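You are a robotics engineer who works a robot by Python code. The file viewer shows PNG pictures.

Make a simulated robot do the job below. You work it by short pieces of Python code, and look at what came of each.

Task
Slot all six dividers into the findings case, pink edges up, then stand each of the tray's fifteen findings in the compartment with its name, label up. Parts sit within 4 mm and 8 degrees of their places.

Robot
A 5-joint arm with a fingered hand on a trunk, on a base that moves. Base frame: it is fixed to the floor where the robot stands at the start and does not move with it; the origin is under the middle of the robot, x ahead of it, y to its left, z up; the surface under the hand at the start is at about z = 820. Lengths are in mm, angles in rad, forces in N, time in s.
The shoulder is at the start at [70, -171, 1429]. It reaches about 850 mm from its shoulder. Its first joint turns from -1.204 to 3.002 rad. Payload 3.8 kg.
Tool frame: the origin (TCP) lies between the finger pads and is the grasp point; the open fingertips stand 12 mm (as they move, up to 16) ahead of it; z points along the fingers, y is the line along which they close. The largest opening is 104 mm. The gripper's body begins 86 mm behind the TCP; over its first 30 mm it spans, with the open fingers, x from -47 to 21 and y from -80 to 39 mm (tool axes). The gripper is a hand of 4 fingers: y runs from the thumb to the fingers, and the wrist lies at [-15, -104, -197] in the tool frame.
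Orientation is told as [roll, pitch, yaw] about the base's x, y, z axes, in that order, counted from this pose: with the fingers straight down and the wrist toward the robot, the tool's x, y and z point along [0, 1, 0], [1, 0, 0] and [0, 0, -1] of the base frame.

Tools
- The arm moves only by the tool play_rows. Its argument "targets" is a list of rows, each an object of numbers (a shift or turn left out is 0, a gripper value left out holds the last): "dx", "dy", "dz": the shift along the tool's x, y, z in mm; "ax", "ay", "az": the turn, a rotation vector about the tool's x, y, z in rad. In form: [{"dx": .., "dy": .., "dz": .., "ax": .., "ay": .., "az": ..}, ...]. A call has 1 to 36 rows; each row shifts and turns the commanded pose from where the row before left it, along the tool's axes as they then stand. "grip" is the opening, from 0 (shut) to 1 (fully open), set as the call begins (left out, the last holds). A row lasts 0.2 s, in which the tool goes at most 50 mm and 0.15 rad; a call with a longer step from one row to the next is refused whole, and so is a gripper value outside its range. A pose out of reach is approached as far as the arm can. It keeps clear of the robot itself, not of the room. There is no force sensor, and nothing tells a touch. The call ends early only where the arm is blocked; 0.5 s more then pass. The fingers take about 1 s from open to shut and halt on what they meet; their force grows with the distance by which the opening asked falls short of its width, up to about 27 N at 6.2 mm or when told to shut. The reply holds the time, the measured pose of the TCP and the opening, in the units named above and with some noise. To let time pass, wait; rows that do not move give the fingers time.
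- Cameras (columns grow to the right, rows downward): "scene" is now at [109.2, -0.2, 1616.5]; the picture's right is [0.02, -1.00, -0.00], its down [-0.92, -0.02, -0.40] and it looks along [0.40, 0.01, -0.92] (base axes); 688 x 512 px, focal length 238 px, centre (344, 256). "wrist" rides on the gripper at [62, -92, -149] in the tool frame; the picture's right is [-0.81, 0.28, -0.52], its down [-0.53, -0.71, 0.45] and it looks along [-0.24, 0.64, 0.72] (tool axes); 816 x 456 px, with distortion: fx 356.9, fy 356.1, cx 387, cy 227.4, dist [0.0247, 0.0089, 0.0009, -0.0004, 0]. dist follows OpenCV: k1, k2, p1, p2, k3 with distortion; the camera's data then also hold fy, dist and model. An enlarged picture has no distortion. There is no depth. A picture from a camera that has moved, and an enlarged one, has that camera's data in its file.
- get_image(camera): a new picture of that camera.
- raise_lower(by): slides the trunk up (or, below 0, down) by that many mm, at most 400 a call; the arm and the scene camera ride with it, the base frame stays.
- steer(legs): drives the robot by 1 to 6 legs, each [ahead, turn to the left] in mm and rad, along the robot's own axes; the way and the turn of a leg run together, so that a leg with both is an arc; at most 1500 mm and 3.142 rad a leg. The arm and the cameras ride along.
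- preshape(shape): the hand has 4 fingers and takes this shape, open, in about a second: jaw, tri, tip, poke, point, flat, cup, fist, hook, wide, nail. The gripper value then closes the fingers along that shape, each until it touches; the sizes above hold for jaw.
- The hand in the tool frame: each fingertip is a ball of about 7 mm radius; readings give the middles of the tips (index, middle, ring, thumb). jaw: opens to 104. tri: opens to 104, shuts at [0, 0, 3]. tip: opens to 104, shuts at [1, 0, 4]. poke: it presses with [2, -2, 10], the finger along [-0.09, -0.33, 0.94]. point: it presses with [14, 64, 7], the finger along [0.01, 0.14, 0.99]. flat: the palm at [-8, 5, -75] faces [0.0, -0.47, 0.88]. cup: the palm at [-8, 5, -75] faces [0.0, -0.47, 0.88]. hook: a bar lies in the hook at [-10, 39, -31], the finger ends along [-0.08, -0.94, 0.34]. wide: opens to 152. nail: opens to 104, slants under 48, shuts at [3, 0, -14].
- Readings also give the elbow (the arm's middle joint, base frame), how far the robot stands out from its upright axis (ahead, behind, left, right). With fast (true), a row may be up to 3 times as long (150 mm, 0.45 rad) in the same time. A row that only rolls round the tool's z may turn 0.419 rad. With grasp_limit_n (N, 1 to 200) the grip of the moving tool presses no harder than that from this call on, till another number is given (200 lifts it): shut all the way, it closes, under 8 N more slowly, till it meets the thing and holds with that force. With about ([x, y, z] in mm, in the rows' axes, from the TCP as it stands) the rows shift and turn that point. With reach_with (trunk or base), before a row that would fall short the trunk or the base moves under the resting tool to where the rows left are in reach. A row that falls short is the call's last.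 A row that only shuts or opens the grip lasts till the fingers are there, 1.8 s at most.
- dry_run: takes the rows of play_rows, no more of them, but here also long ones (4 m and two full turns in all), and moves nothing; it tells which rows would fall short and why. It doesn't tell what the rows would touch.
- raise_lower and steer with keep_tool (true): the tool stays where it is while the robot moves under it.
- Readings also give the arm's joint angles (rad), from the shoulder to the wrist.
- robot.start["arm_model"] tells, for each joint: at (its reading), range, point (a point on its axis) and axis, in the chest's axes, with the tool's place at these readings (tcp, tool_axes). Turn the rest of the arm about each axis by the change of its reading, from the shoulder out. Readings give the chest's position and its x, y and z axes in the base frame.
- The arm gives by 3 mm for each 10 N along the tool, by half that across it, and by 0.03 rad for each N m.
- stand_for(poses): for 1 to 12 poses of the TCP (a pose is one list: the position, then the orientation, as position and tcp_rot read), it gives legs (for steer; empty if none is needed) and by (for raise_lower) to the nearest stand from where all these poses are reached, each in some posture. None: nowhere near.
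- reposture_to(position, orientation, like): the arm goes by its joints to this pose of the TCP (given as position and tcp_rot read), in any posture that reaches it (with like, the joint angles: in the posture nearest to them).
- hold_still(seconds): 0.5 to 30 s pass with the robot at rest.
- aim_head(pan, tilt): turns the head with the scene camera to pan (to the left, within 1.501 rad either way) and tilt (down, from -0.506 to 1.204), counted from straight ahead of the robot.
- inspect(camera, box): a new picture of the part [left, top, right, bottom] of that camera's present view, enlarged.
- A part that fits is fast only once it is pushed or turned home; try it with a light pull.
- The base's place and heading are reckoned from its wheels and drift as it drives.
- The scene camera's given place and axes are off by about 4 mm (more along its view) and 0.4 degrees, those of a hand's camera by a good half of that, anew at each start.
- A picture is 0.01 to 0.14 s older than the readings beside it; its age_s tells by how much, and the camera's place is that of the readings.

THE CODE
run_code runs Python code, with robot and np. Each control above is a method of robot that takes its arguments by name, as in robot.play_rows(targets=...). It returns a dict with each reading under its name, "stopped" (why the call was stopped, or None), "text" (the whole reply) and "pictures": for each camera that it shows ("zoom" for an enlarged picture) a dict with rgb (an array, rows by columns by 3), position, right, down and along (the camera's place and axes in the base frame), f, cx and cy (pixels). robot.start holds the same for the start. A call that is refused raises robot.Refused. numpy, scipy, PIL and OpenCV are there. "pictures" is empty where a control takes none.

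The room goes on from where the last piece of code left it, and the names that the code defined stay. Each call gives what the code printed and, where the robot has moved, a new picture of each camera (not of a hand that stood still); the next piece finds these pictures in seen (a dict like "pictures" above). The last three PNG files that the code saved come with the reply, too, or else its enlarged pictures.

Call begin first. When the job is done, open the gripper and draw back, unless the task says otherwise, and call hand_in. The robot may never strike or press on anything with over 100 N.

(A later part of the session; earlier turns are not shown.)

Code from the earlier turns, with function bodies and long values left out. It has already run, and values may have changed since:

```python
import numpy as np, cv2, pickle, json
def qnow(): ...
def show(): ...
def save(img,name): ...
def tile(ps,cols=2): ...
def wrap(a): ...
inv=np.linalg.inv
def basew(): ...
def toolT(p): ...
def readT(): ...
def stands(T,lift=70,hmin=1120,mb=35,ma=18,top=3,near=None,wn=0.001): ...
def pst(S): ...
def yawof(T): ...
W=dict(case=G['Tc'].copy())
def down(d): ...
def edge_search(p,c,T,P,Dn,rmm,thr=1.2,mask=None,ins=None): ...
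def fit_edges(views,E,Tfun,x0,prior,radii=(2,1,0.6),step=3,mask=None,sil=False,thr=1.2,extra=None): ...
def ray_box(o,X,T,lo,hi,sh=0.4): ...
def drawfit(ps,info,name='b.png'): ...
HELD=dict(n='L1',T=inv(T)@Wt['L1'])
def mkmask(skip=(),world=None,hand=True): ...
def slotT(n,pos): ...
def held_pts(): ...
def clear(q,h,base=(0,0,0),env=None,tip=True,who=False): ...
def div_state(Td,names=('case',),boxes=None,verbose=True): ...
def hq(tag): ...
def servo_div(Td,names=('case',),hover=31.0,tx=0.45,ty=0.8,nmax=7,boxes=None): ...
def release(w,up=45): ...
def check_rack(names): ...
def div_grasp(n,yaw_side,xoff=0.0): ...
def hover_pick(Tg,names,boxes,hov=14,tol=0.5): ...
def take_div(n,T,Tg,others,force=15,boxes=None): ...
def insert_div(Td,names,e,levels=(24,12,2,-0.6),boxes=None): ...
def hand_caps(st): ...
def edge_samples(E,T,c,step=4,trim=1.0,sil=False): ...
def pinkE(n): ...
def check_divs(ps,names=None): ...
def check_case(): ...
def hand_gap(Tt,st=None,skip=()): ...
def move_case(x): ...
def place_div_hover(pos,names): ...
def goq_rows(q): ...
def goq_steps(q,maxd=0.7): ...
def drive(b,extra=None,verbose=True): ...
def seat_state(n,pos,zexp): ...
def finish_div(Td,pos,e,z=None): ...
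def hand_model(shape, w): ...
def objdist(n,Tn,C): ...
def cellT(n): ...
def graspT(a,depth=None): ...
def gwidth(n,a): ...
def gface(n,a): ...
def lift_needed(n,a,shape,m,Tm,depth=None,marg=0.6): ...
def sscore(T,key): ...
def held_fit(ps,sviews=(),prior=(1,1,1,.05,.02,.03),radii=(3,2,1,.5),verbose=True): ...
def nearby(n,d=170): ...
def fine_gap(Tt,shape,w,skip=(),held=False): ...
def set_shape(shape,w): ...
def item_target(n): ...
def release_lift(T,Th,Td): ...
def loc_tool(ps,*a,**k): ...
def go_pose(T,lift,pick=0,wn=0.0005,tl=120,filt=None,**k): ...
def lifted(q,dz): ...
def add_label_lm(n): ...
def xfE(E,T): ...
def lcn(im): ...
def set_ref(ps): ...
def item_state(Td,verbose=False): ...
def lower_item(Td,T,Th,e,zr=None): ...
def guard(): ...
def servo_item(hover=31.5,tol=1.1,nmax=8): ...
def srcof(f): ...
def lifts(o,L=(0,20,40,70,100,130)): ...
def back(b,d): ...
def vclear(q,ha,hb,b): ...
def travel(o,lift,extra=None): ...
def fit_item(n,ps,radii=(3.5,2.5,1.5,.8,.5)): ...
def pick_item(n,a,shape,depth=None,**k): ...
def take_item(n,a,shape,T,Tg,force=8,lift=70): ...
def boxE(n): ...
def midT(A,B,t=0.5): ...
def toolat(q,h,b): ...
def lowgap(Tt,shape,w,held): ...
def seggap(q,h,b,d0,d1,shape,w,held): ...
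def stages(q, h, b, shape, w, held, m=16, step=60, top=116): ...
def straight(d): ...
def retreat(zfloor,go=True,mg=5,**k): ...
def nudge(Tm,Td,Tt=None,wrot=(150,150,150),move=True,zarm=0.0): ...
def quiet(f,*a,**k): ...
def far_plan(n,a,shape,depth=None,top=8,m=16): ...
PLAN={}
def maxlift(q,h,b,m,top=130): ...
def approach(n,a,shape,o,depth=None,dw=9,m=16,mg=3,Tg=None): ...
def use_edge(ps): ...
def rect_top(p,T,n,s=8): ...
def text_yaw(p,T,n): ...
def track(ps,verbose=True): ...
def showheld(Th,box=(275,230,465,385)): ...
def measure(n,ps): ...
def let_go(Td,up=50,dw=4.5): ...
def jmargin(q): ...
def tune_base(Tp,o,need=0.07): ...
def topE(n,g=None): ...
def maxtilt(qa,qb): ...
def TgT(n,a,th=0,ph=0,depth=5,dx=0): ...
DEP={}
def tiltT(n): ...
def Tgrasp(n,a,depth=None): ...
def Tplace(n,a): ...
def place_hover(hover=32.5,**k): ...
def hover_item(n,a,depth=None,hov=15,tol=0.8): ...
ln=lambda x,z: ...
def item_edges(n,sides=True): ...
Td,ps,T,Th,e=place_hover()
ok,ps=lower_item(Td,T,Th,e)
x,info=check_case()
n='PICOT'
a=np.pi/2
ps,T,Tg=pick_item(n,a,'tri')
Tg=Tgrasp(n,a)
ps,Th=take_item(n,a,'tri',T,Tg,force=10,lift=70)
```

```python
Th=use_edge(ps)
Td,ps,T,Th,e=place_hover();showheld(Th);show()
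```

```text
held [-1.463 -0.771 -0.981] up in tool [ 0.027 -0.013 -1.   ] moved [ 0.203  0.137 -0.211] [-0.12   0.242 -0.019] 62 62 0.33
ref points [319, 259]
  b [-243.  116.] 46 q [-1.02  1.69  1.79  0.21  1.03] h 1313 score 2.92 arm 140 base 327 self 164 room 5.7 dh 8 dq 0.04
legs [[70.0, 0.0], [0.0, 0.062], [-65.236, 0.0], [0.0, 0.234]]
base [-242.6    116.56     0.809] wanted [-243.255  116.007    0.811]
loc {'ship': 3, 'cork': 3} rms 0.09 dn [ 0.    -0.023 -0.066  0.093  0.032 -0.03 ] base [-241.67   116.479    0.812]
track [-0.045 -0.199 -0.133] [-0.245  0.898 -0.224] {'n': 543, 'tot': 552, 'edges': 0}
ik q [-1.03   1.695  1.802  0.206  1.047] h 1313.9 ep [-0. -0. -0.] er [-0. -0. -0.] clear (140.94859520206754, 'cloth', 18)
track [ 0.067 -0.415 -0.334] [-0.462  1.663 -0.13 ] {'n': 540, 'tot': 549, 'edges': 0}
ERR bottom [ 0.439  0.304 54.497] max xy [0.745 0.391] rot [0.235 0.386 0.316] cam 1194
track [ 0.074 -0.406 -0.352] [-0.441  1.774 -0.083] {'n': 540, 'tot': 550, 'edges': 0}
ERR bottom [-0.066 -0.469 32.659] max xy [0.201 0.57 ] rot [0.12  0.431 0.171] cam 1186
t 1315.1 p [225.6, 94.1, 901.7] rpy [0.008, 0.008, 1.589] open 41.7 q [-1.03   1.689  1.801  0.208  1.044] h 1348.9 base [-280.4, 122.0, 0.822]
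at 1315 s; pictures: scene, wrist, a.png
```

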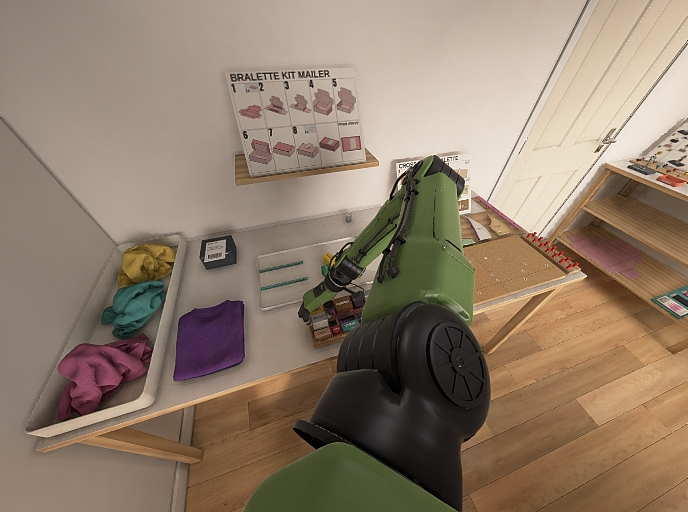

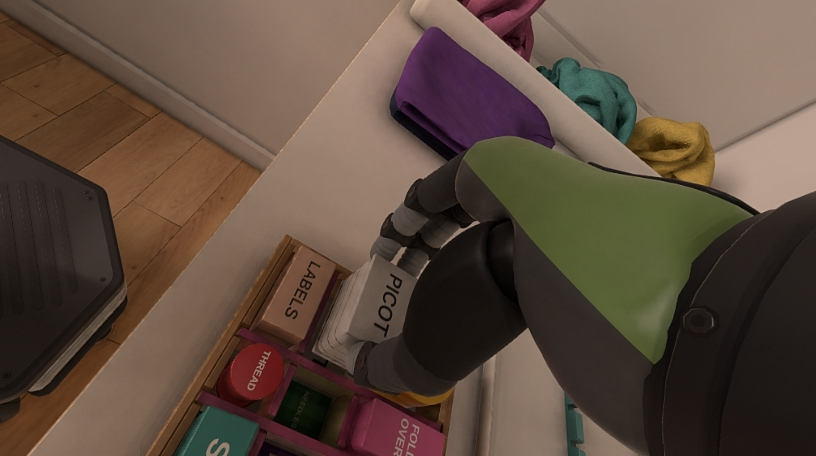

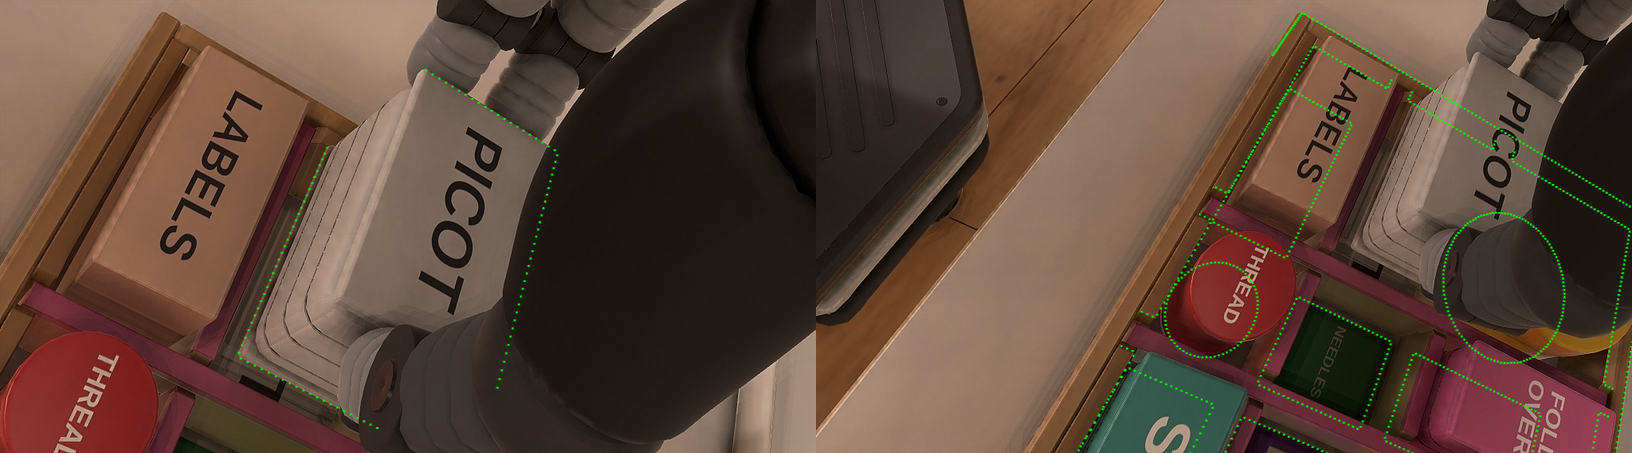

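```python
ok,ps=lower_item(Td,T,Th,e);print(ok)
if ok: ps=let_go(Td)
else: save(tile([ps[2],ps[3]]),'a.png')
n='BAND';DEP[n]=5
for a in (-np.pi/2,np.pi/2):
    print(a);S=far_plan(n,a,'tri',top=3,m=35);pst(stands(Tplace(n,a),125,top=2))
    if a<0: PLAN[n]=S
```

```text
release height 2.0
track [ 0.074 -0.406 -0.349] [-0.436  1.846 -0.09 ] {'n': 501, 'tot': 510, 'edges': 0}
ERR bottom [ 0.125  0.091 20.195] max xy [0.481 0.165] rot [0.269 0.536 0.273] cam 1137
track [ 0.222 -0.242 -0.659] [-0.276  1.651  0.027] {'n': 466, 'tot': 487, 'edges': 0}
ERR bottom [ 0.678 -0.19   5.813] max xy [0.938 0.298] rot [0.097 0.36  0.236] cam 1001
True
PICOT in its cell: off [ 0.588 -0.628] -1.6 137 137 0.12
-1.5707963267948966
  b [-154.  113.] 38 q [ 0.64  0.8   0.38 -0.98  1.27] h 1342 score 2.78 arm 84 base 258 self 171 room 4.0 dh 21 dq 0.07
     stages [102, 116] in (89.4, 'BAND') out (93.0, 'tray') base 306
  b [-183.    1.] 49 q [ 0.63  0.82  0.36 -1.06  1.41] h 1341 score 2.78 arm 84 base 264 self 170 room 4.0 dh 21 dq 0.07
     stages [102, 116] in (89.4, 'BAND') out (93.0, 'tray') base 305
  b [-117.  207.] 28 q [ 0.67  0.77  0.43 -0.95  1.13] h 1334 score 2.74 arm 84 base 244 self 172 room 4.2 dh 22 dq 0.08
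     stages [102, 116] in (89.4, 'BAND') out (93.0, 'tray') base 283
  b [-487.  360.] 42 q [ 0.78  1.    0.31 -1.31  1.49] h 1243 score 2.36 arm 139 base 119 self 178 room 2.9 dh 39 dq 0.10
  b [-525.   73.] 62 q [ 0.76  0.95  0.33 -1.52  1.81] h 1261 score 2.36 arm 139 base 291 self 178 room 2.8 dh 36 dq 0.10
1.5707963267948966
  b [-106. -295.] 75 q [-1.02  1.68  0.67  1.32  1.05] h 1187 score 1.87 arm 13 base 147 self 164 room 4.7 dh 23 dq 0.07
     stages [0, 22, 116] in (-12.5, 'BAND') out (-9.0, 'tray') base 181
  b [ -85. -438.] 84 q [-0.97  1.68  0.74  1.18  1.2 ] h 1192 score 1.86 arm 13 base 118 self 164 room 5.3 dh 21 dq 0.07
     stages [0, 22, 116] in (-12.5, 'BAND') out (-9.0, 'tray') base 106
  b [ -83. -342.] 95 q [-1.03  1.29  0.42  1.39  0.97] h 1252 score 1.82 arm 12 base 95 self 133 room 4.7 dh 22 dq 0.08
     stages [0, 16, 116] in (-13.9, 'BAND') out (-9.0, 'tray') base 86
  b [-255.   64.] 46 q [-1.05  1.64  1.67  0.34  0.97] h 1324 score 2.98 arm 139 base 341 self 161 room 4.8 dh 8 dq 0.04
  b [-294.  -23.] 56 q [-1.01  1.6   1.61  0.31  1.09] h 1324 score 2.97 arm 139 base 360 self 158 room 4.6 dh 8 dq 0.04
at 1322 s; pictures: scene, wrist, a.png
```

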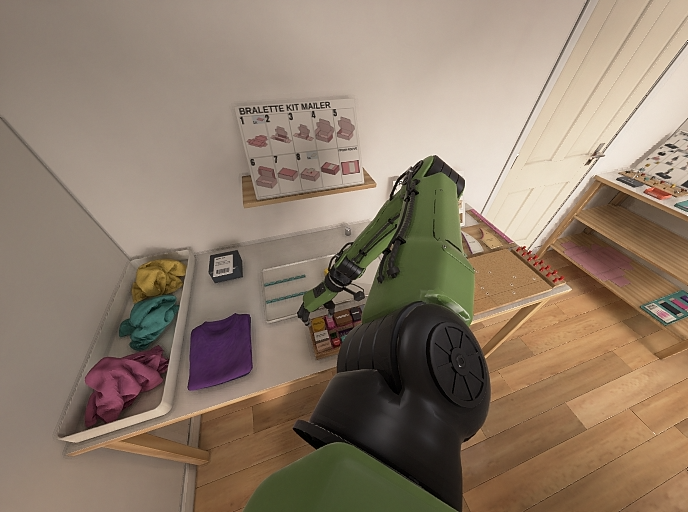

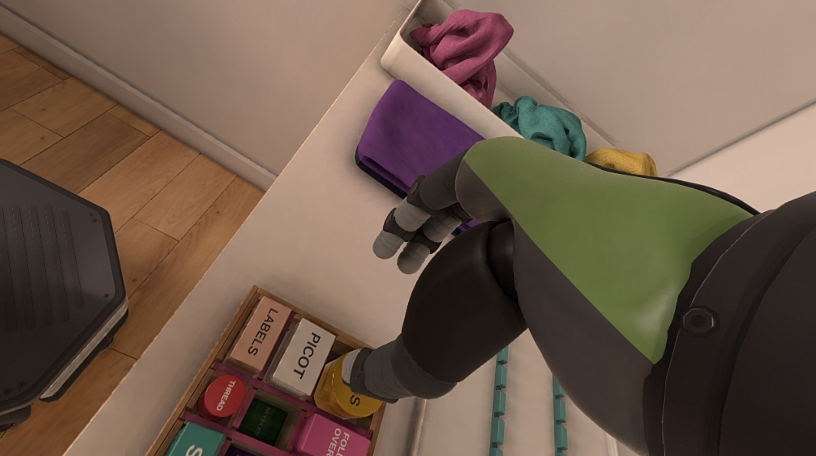

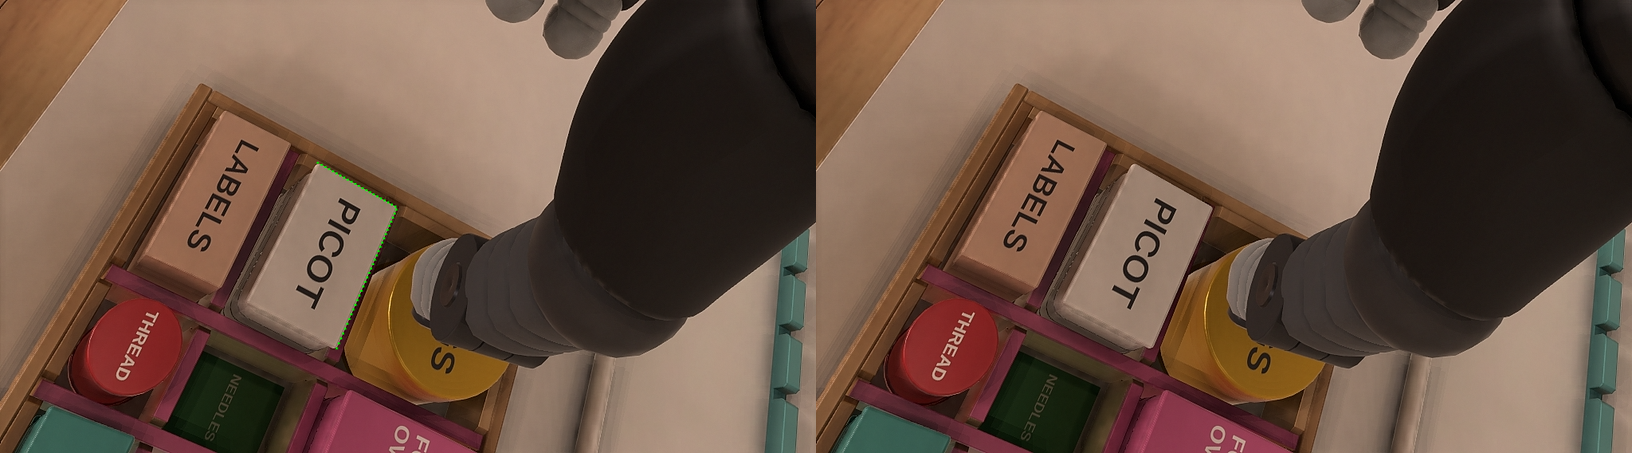

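```python
a=-np.pi/2
approach(n,a,'tri',PLAN[n][1],m=35)
dz=readT()[2,3]-Tgrasp(n,a)[2,3]
if dz>36: down(dz-35)
ps,T,Tg=hover_item(n,a)
print(fine_gap(Tg,'tri',gwidth(n,a)+9))
```

```text
legs [[0.0, 0.558], [-240.249, 0.0], [0.0, -0.523]]
base [-294.404 -126.757    0.825] wanted [-288.665 -119.252    0.847]
loc {'SNAPS': 1, 'BAND': 1, 'ship': 3, 'SLIDERS': 1, 'pat': 3} rms 0.12 dn [ 0.    -0.006 -0.015  0.049  0.02  -0.02 ] base [-291.414 -122.739    0.823]
D 182.07486276204367 q [ 0.58   0.793  0.383 -1.032  1.434] h 1364.4486340597387 [ 0. -0. -0.] [ 0. -0.  0.] base clear 251.93068804001638
  lift 102 from 0 to 60 ((89.4, 'BAND'), (35.169024837670385, 'shelf', 16)) base 294
  lift 116 from 60 to 60 ((110.6, 'BAND'), (66.75155118109325, 'shelf', 16)) base 294
loc {'SNAPS': 1, 'ship': 3, 'pat': 4, 'cork': 6} rms 0.10 dn [ 0.    -0.012 -0.044  0.151  0.045 -0.035] base [-167.253   11.654    0.821]
arrived [ -1.109  -0.733 -97.582] shelf 38.69391472546404
item BAND [-0.679  1.457 -1.254] -0.14 125 125 0.6 tool [ 606.94 -195.54  902.58    0.28    0.    -62.31]
item BAND [-0.514 -1.425 -0.835] 0.2 115 115 0.61 tool [ 607.57 -196.74  880.1     0.19   -0.02  -62.09]
[(3.9, 'BAND'), (113.0, 'SNAPS'), (161.7, 'SLIDERS')]
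at 1345 s; pictures: scene, wrist, b.png
```

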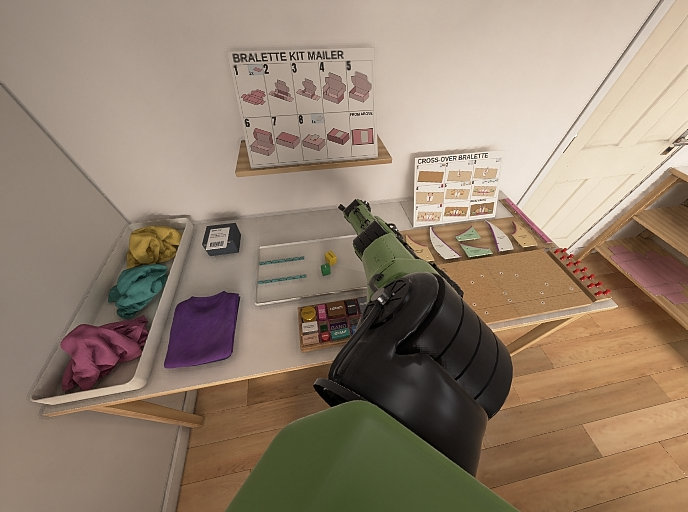

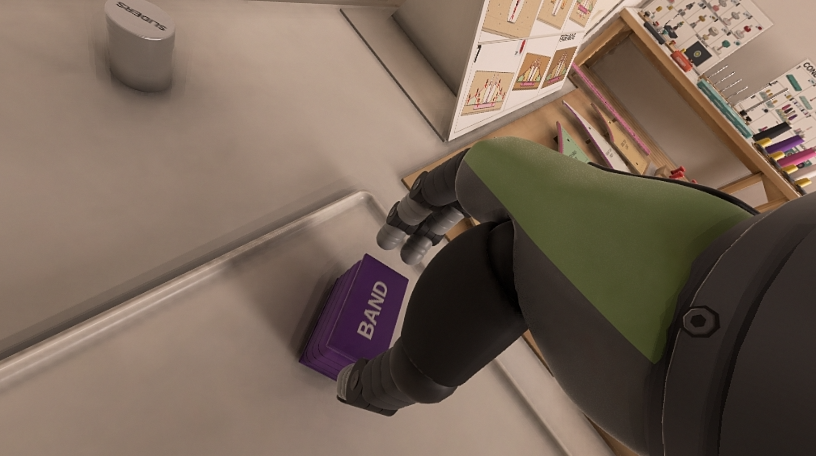

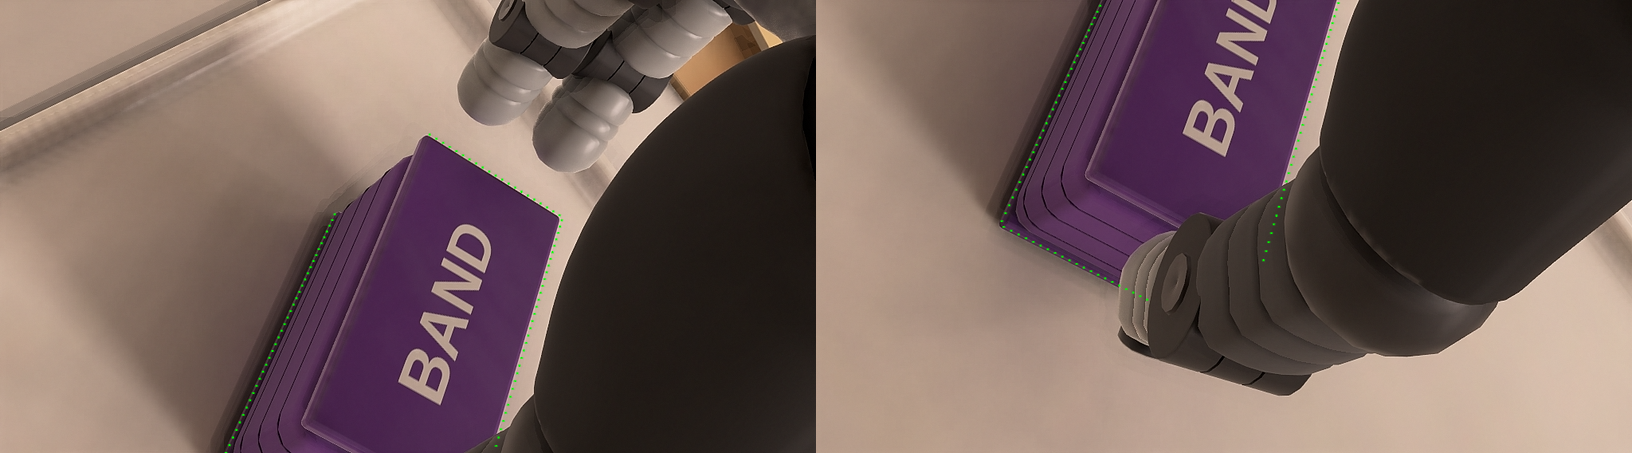

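```python
DEP[n]=4.5;Tg=Tgrasp(n,a)
ps,Th=take_item(n,a,'tri',T,Tg,force=10,lift=70)
```

```text
item BAND [ 0.294  0.452 -0.261] -0.18 67 67 0.24 tool [ 607.57 -196.45  866.53    0.07   -0.02  -62.2 ]
item in tool [ 0.025  0.163 -1.231]
ref points [378, 390]
opening 52.3 width 57.0 [[8.9, 31.8, 4.9], [-8.7, 31.8, 3.6], [-25.7, -6.4, -64.0], [-0.4, -36.1, 2.4]]
tracked [0.205 1.69  0.822] [-0.187  0.63   0.082] {'n': 702, 'tot': 716, 'edges': 0}
tracked [0.092 1.674 0.771] [-0.195  0.363 -0.133] {'n': 689, 'tot': 715, 'edges': 0}
tracked [-0.177  1.497  0.754] [0.042 0.222 0.328] {'n': 701, 'tot': 717, 'edges': 0}
held [ 2.47  -0.5   -0.549] up in tool [ 0.08   0.007 -0.997] moved [ 2.622 -0.845 -1.423] [ 0.371  4.27  -0.112] 69 70 0.55
edge fit bottom minus tracked [-0.356 -0.583 -1.311]
ref points [392, 387]
opening 51.9
at 1350 s; pictures: scene, wrist, a.png
```

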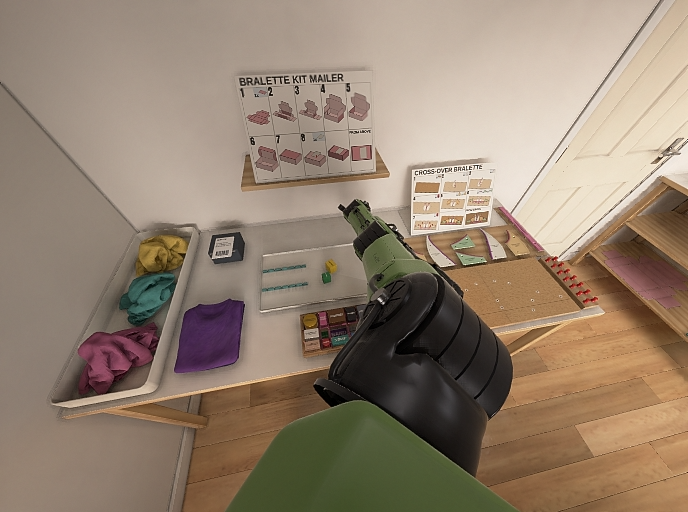

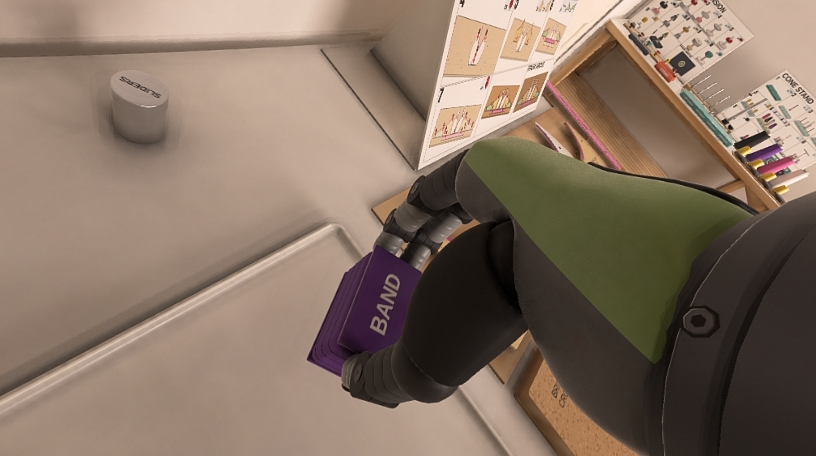

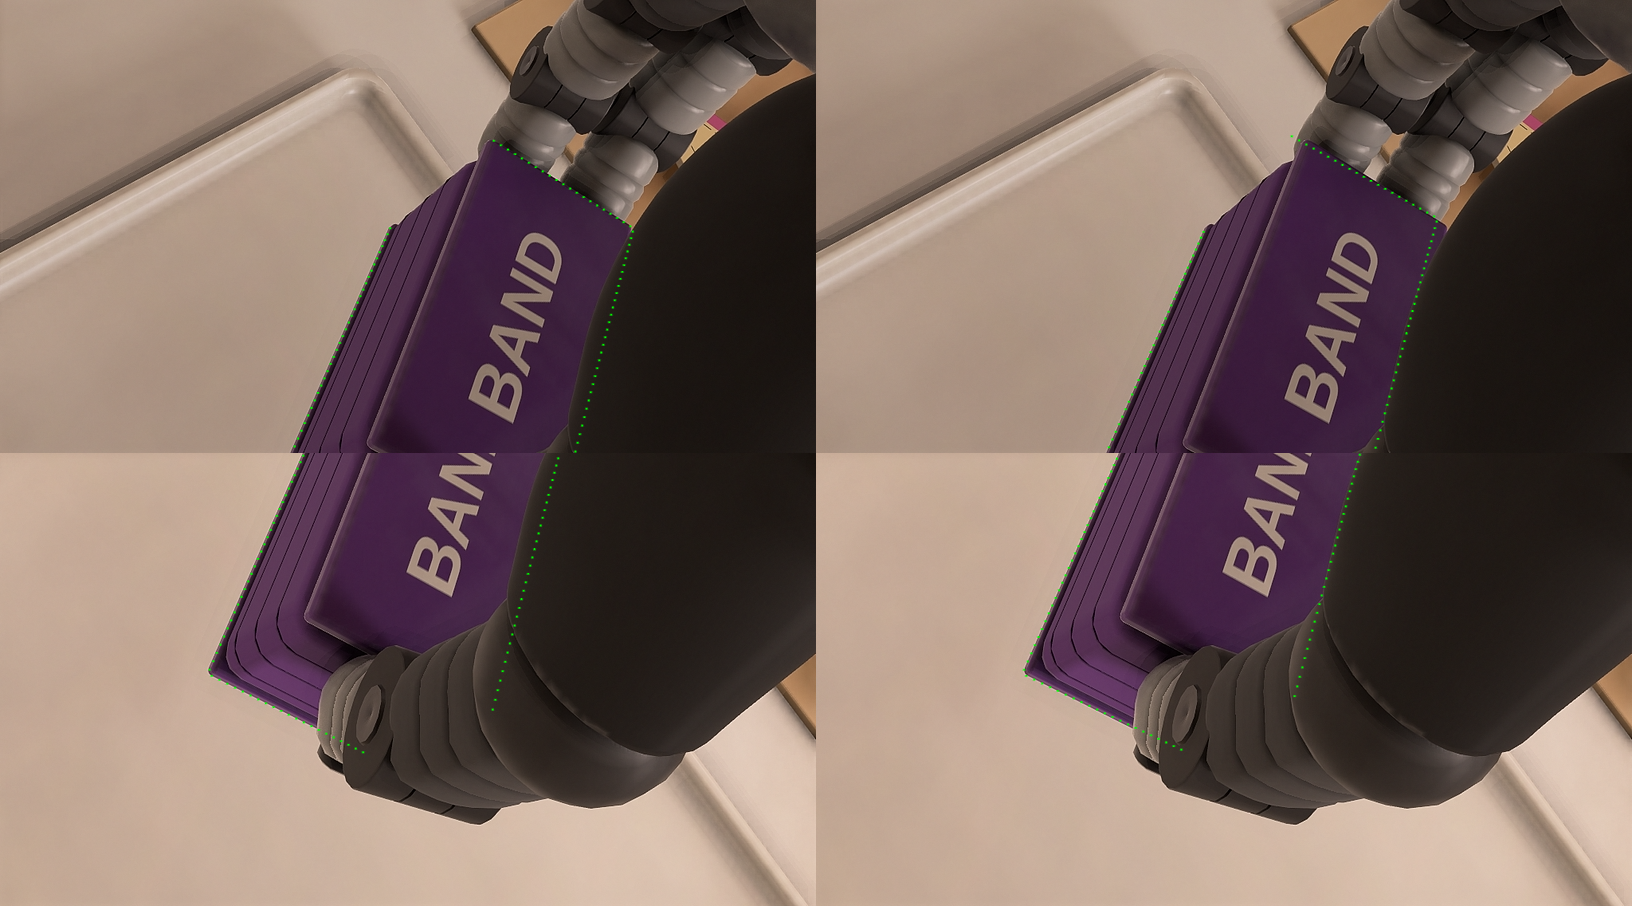

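```python
HELD['T']=inv(toolT(ps[0]))@Th;set_ref(ps);print(HELD['T'][:3,3])
retreat(828,m=35);straight(-60)
S=stands(Tplace(n,a),125,near=basew(),top=6,wn=0.0005);pst(S);print([round(maxtilt(qnow(),o['q'])) for o in S])
Td,ps,T,Th,e=place_hover();showheld(Th);show()
```

```text
ref points [389, 390]
[-0.147 -1.334 -1.986]
  lift 102 from 0 to 60 ((92.9, 'tray'), (36.02877387892458, 'shelf', 16)) base 293
  lift 116 from 60 to 60 ((106.9, 'tray'), (67.61639700930313, 'shelf', 16)) base 293
  b [-523.   30.] 65 q [ 0.78  0.95  0.31 -1.55  1.85] h 1261 score 2.16 arm 140 base 292 self 179 room 2.8 dh 35 dq 0.10
  b [-525.  155.] 56 q [ 0.76  0.96  0.34 -1.48  1.72] h 1255 score 2.14 arm 140 base 296 self 178 room 2.8 dh 38 dq 0.10
  b [-478. -149.] 75 q [ 0.8   0.87  0.32 -1.68  2.06] h 1275 score 2.11 arm 140 base 340 self 181 room 2.6 dh 34 dq 0.10
  b [-487.  360.] 42 q [ 0.78  1.    0.31 -1.31  1.49] h 1243 score 2.10 arm 140 base 119 self 178 room 2.9 dh 39 dq 0.10
  b [-414. -264.] 81 q [ 0.82  0.77  0.32 -1.74  2.24] h 1299 score 2.01 arm 140 base 411 self 183 room 2.1 dh 29 dq 0.10
  b [ 40. 322.] 16 q [-0.89  0.75  2.38 -1.83  2.36] h 1328 score 1.99 arm 140 base 96 self 72 room 1.9 dh 17 dq 0.07
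[0, 0, 2, 1, 3, 9]
  b [-523.   30.] 65 q [ 0.78  0.95  0.31 -1.55  1.85] h 1261 score 2.16 arm 140 base 292 self 179 room 2.8 dh 35 dq 0.10
legs [[0.0, -0.621], [-366.13, 0.0], [0.0, 0.931], [200.0, 0.0]]
base [-539.555   28.562    1.14 ] wanted [-522.914   30.253    1.133]
loc {'ship': 1, 'pat': 4, 'cork': 22} rms 0.14 dn [-0.001  0.032  0.074 -0.256  0.135 -0.189] base [-531.298   32.028    1.142]
track [ 0.777 -0.058  0.067] [ 0.132 -0.312 -0.147] {'n': 713, 'tot': 760, 'edges': 0}
ik q [ 0.789  0.984  0.349 -1.599  1.818] h 1233.2 ep [-0.001  0.001  0.   ] er [ 0.001  0.002 -0.001] clear (219.47120404023093, 'cloth', 11)
track [ 0.754 -0.079  0.024] [ 0.141 -0.267 -0.174] {'n': 694, 'tot': 753, 'edges': 0}
ERR bottom [-1.367 -0.825 55.719] max xy [1.458 0.829] rot [-0.005 -0.187  0.013] cam 1241
nudge ep [  1.487   0.851 -55.715] ew [ 0.005  0.187 -0.013] dq [ 0.005  0.007  0.017 -0.02  -0.009] arm dz 7.5 left [-0.081  0.118 -0.033]
track [ 0.745 -0.088  0.006] [ 0.147 -0.232 -0.173] {'n': 685, 'tot': 740, 'edges': 0}
ERR bottom [-0.224 -0.851 32.163] max xy [0.307 0.855] rot [-0.012 -0.162  0.018] cam 1059
t 1371.6 p [220.1, -7.3, 898.8] rpy [-0.002, -0.002, -1.543] open 51.5 q [ 0.796  0.991  0.36  -1.613  1.806] h 1260.5 base [-575.8, 35.8, 1.149]
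at 1372 s; pictures: scene, wrist, a.png
```

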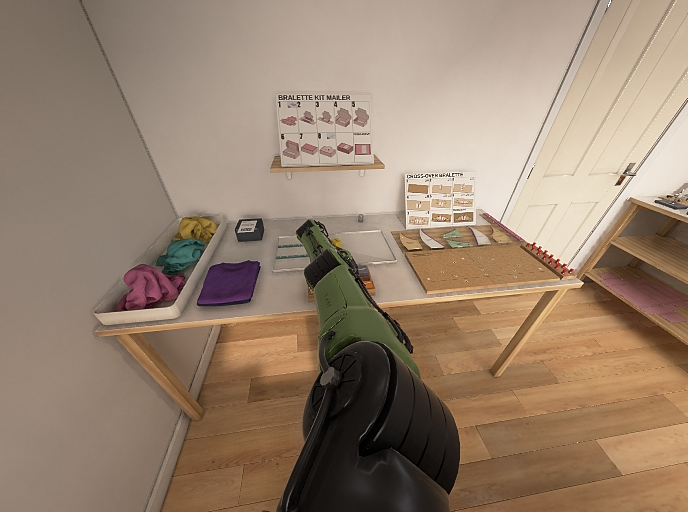

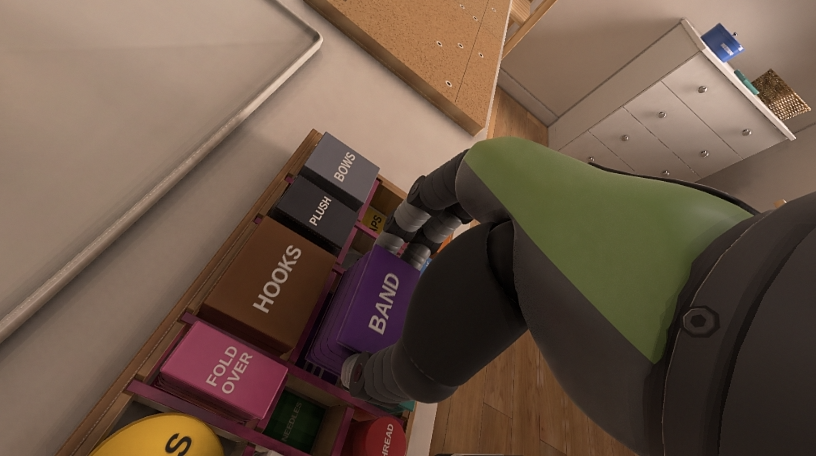

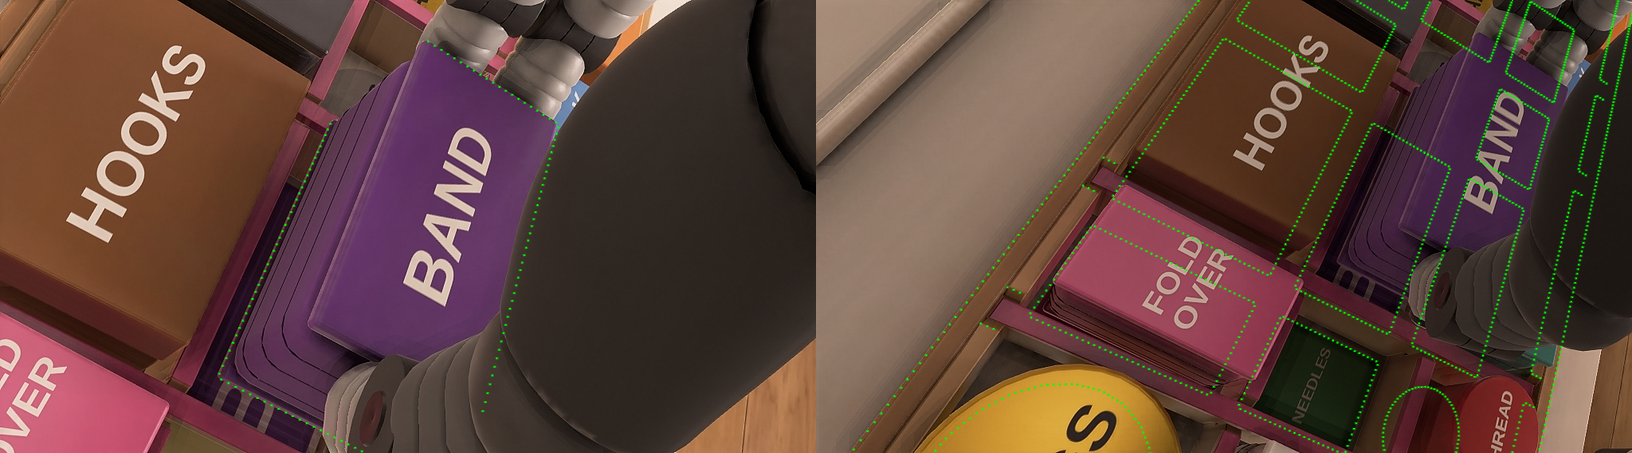

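```python
ok,ps=lower_item(Td,T,Th,e);print(ok)
if ok: ps=let_go(Td)
else: save(tile([ps[2],ps[3]]),'a.png')
n='SNAPS';DEP[n]=5;a=-np.pi/2
PLAN[n]=far_plan(n,a,'tri',top=3,m=35);pst(stands(Tplace(n,a),125,top=3))
```

```text
release height 0.0
track [ 0.736 -0.093 -0.006] [ 0.126 -0.463 -0.126] {'n': 669, 'tot': 740, 'edges': 0}
ERR bottom [ 0.258 -0.986 20.543] max xy [0.297 1.007] rot [-0.033 -0.364  0.078] cam 992
track [ 0.732 -0.117 -0.043] [ 0.119 -0.164 -0.116] {'n': 529, 'tot': 625, 'edges': 0}
ERR bottom [ 0.252 -0.276  5.885] max xy [0.313 0.309] rot [-0.035 -0.038  0.122] cam 893
True
BAND in its cell: off [1.594 0.012] 0.3 156 156 0.3
  b [-210.   10.] 64 q [-1.04  1.57  1.19  0.    2.13] h 1306 score 2.89 arm 139 base 260 self 156 room 8.2 dh 9 dq 0.04
     stages [116] in (103.2, 'SNAPS') out (100.7, 'NEEDLES') base 260
  b [-186.   95.] 51 q [-1.    1.69  1.29  0.02  2.05] h 1284 score 2.87 arm 139 base 260 self 164 room 14.9 dh 9 dq 0.04
     stages [116] in (103.2, 'SNAPS') out (100.7, 'NEEDLES') base 260
  b [-202.  -70.] 78 q [-1.04  1.4   1.13 -0.06  2.16] h 1342 score 2.87 arm 139 base 234 self 142 room 5.2 dh 10 dq 0.04
     stages [116] in (103.2, 'SNAPS') out (100.7, 'NEEDLES') base 234
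  b [ 78. 321.] -10 q [-0.56  0.76  2.31 -1.76  1.8 ] h 1305 score 2.63 arm 139 base 86 self 83 room 3.3 dh 16 dq 0.07
  b [ 46. 259.] 7 q [-0.76  0.77  2.35 -1.82  2.15] h 1321 score 2.45 arm 139 base 137 self 77 room 2.4 dh 16 dq 0.07
  b [-453.  327.] 35 q [ 0.76  0.96  0.34 -1.26  1.43] h 1255 score 2.39 arm 139 base 141 self 178 room 2.9 dh 37 dq 0.09
at 1379 s; pictures: scene, wrist, a.png
```

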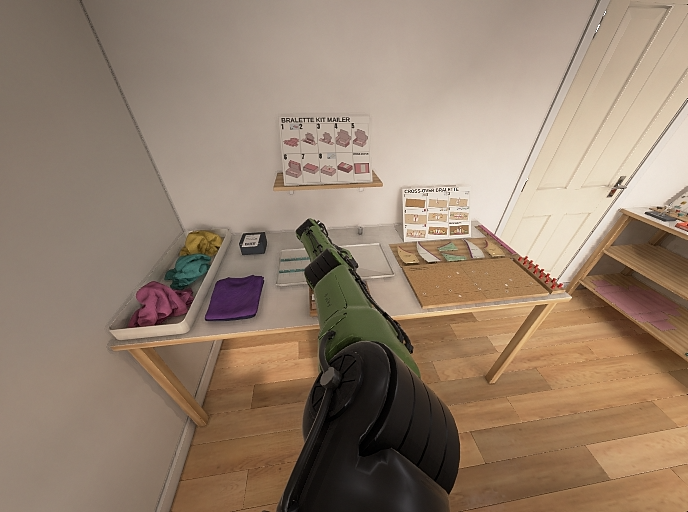

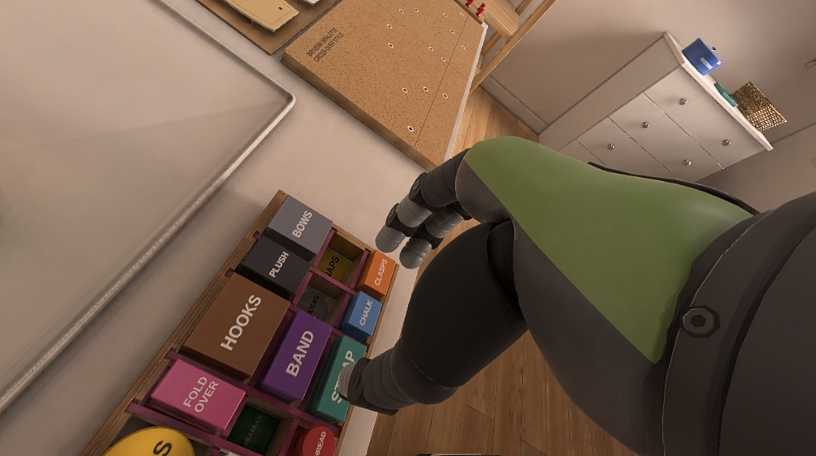

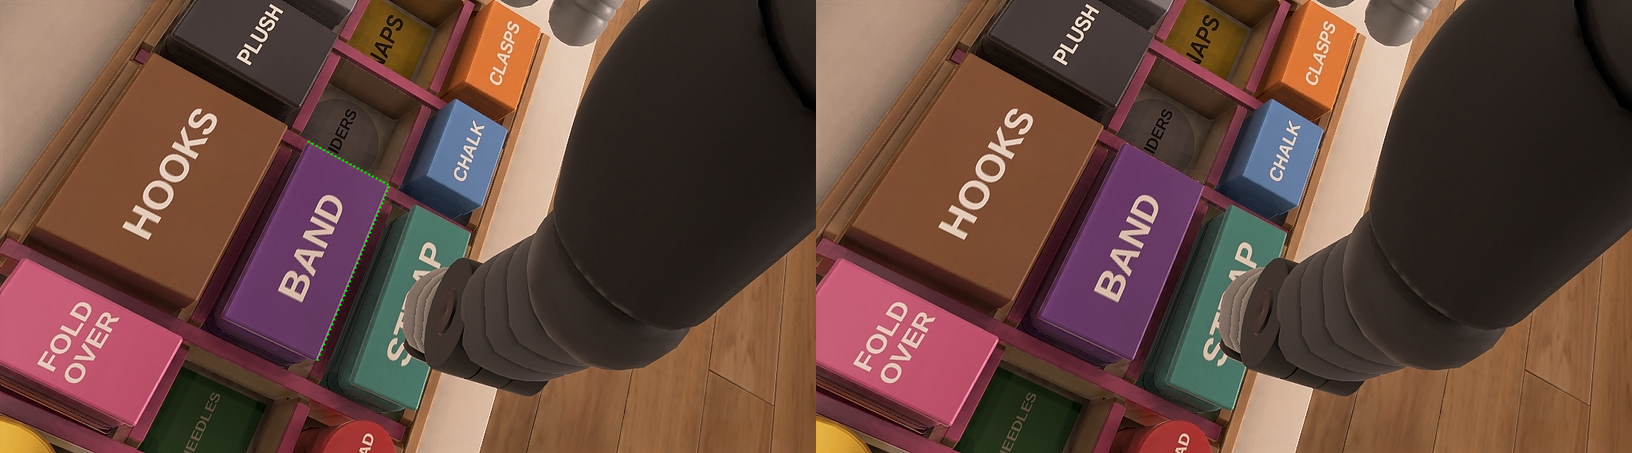

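```python
ps,T,Tg=pick_item(n,a,'tri')
print(fine_gap(Tg,'tri',gwidth(n,a)+9))
```

```text
SNAPS grasp [548.76 -18.73 866.82   0.     0.    25.94] gaps [(3.9, 'SNAPS'), (68.0, 'NEEDLES'), (156.2, 'case')]
  b [-215.    8.] 65 q [-1.04  1.57  1.16  0.02  2.14] h 1304 score 2.79 arm 139 base 264 self 156 room 5.9 dh 10 dq 0.04
legs [[0.0, -1.217], [316.719, 0.0], [0.0, 1.209]]
base [-200.782   11.52     1.13 ] wanted [-215.276    7.549    1.134]
loc {'SNAPS': 1, 'ship': 3, 'pat': 3, 'cork': 13} rms 0.08 dn [-0.001  0.013  0.036  0.011  0.082 -0.078] base [-211.978    5.752    1.134]
ik q [-1.038  1.563  1.175  0.007  2.137] h 1306.8 ep [ 0. -0. -0.] er [ 0.  0. -0.] clear (169.91770217417806, 'shelf', 11)
item SNAPS [ 1.027  1.799 -0.091] -0.14 146 146 0.19 tool [549.07 -19.45 901.39  -0.11   0.26  25.89]
nudge ep [ -2.385   0.855 -34.661] ew [-0.257  0.109  0.096] dq [ 0.008 -0.009  0.012 -0.014 -0.009] arm dz -2.0 left [-0.006 -0.001 -0.   ]
item SNAPS [-1.255 -0.274  0.289] -0.04 121 127 0.21 tool [546.79 -19.9  882.81   0.2   -0.16  25.87]
[(3.9, 'SNAPS'), (68.0, 'NEEDLES'), (154.9, 'case')]
at 1401 s; pictures: scene, wrist, b.png
```

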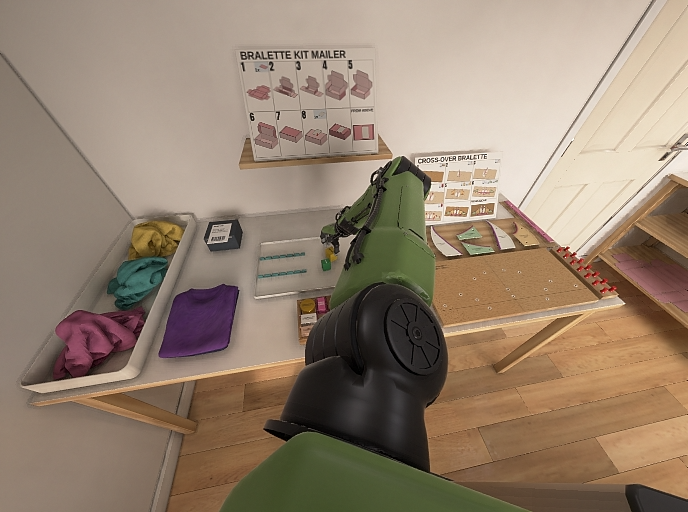

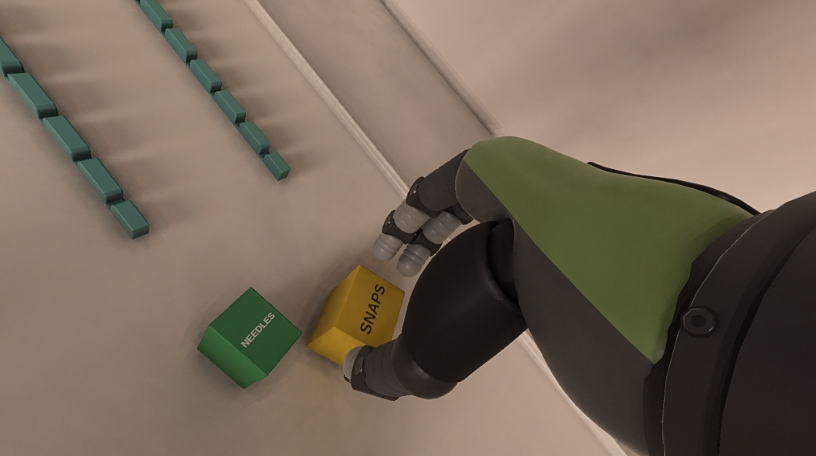

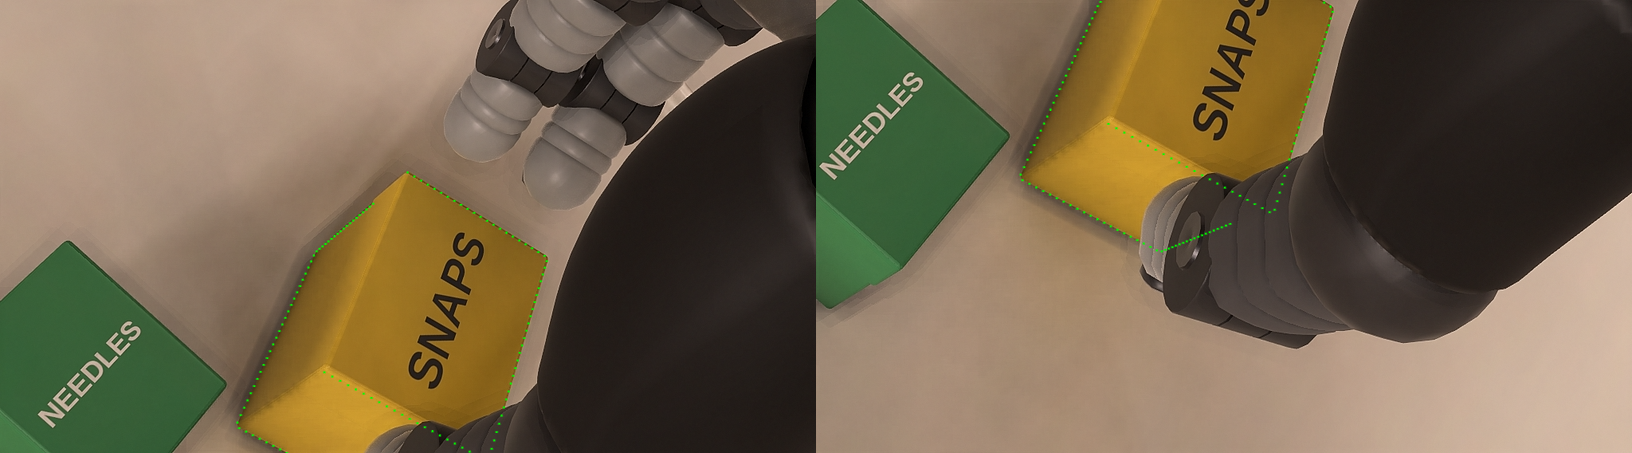

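```python
ps,Th=take_item(n,a,'tri',T,Tg,force=10,lift=70)
```

```text
item SNAPS [-0.18   0.545 -0.848] -0.07 104 108 0.47 tool [547.04 -18.37 864.74   0.32  -0.07  25.84]
item in tool [-0.201  0.213 -2.724]
ref points [302, 237]
opening 34.8 width 39.0 [[7.9, 23.8, 3.8], [-9.4, 24.4, 4.3], [-24.8, -6.4, -63.9], [0.5, -26.5, 3.2]]
tracked [-0.449  1.583 -0.191] [ 0.175 -0.721  0.188] {'n': 203, 'tot': 206, 'edges': (122, 127)}
tracked [-0.458  1.591 -0.191] [ 0.251 -0.913  0.162] {'n': 201, 'tot': 205, 'edges': (107, 119)}
tracked [-0.457  1.6   -0.183] [ 0.204 -0.911  0.152] {'n': 203, 'tot': 207, 'edges': (87, 121)}
held [-1.375 -0.629 -2.53 ] up in tool [-0.031  0.021 -0.999] moved [-0.721 -0.759 -0.005] [ 0.918 -1.211 -0.516] 126 147 0.79
edge fit bottom minus tracked [ 0.127 -0.122  0.009]
ref points [218, 166]
opening 34.7
at 1406 s; pictures: scene, wrist, a.png
```

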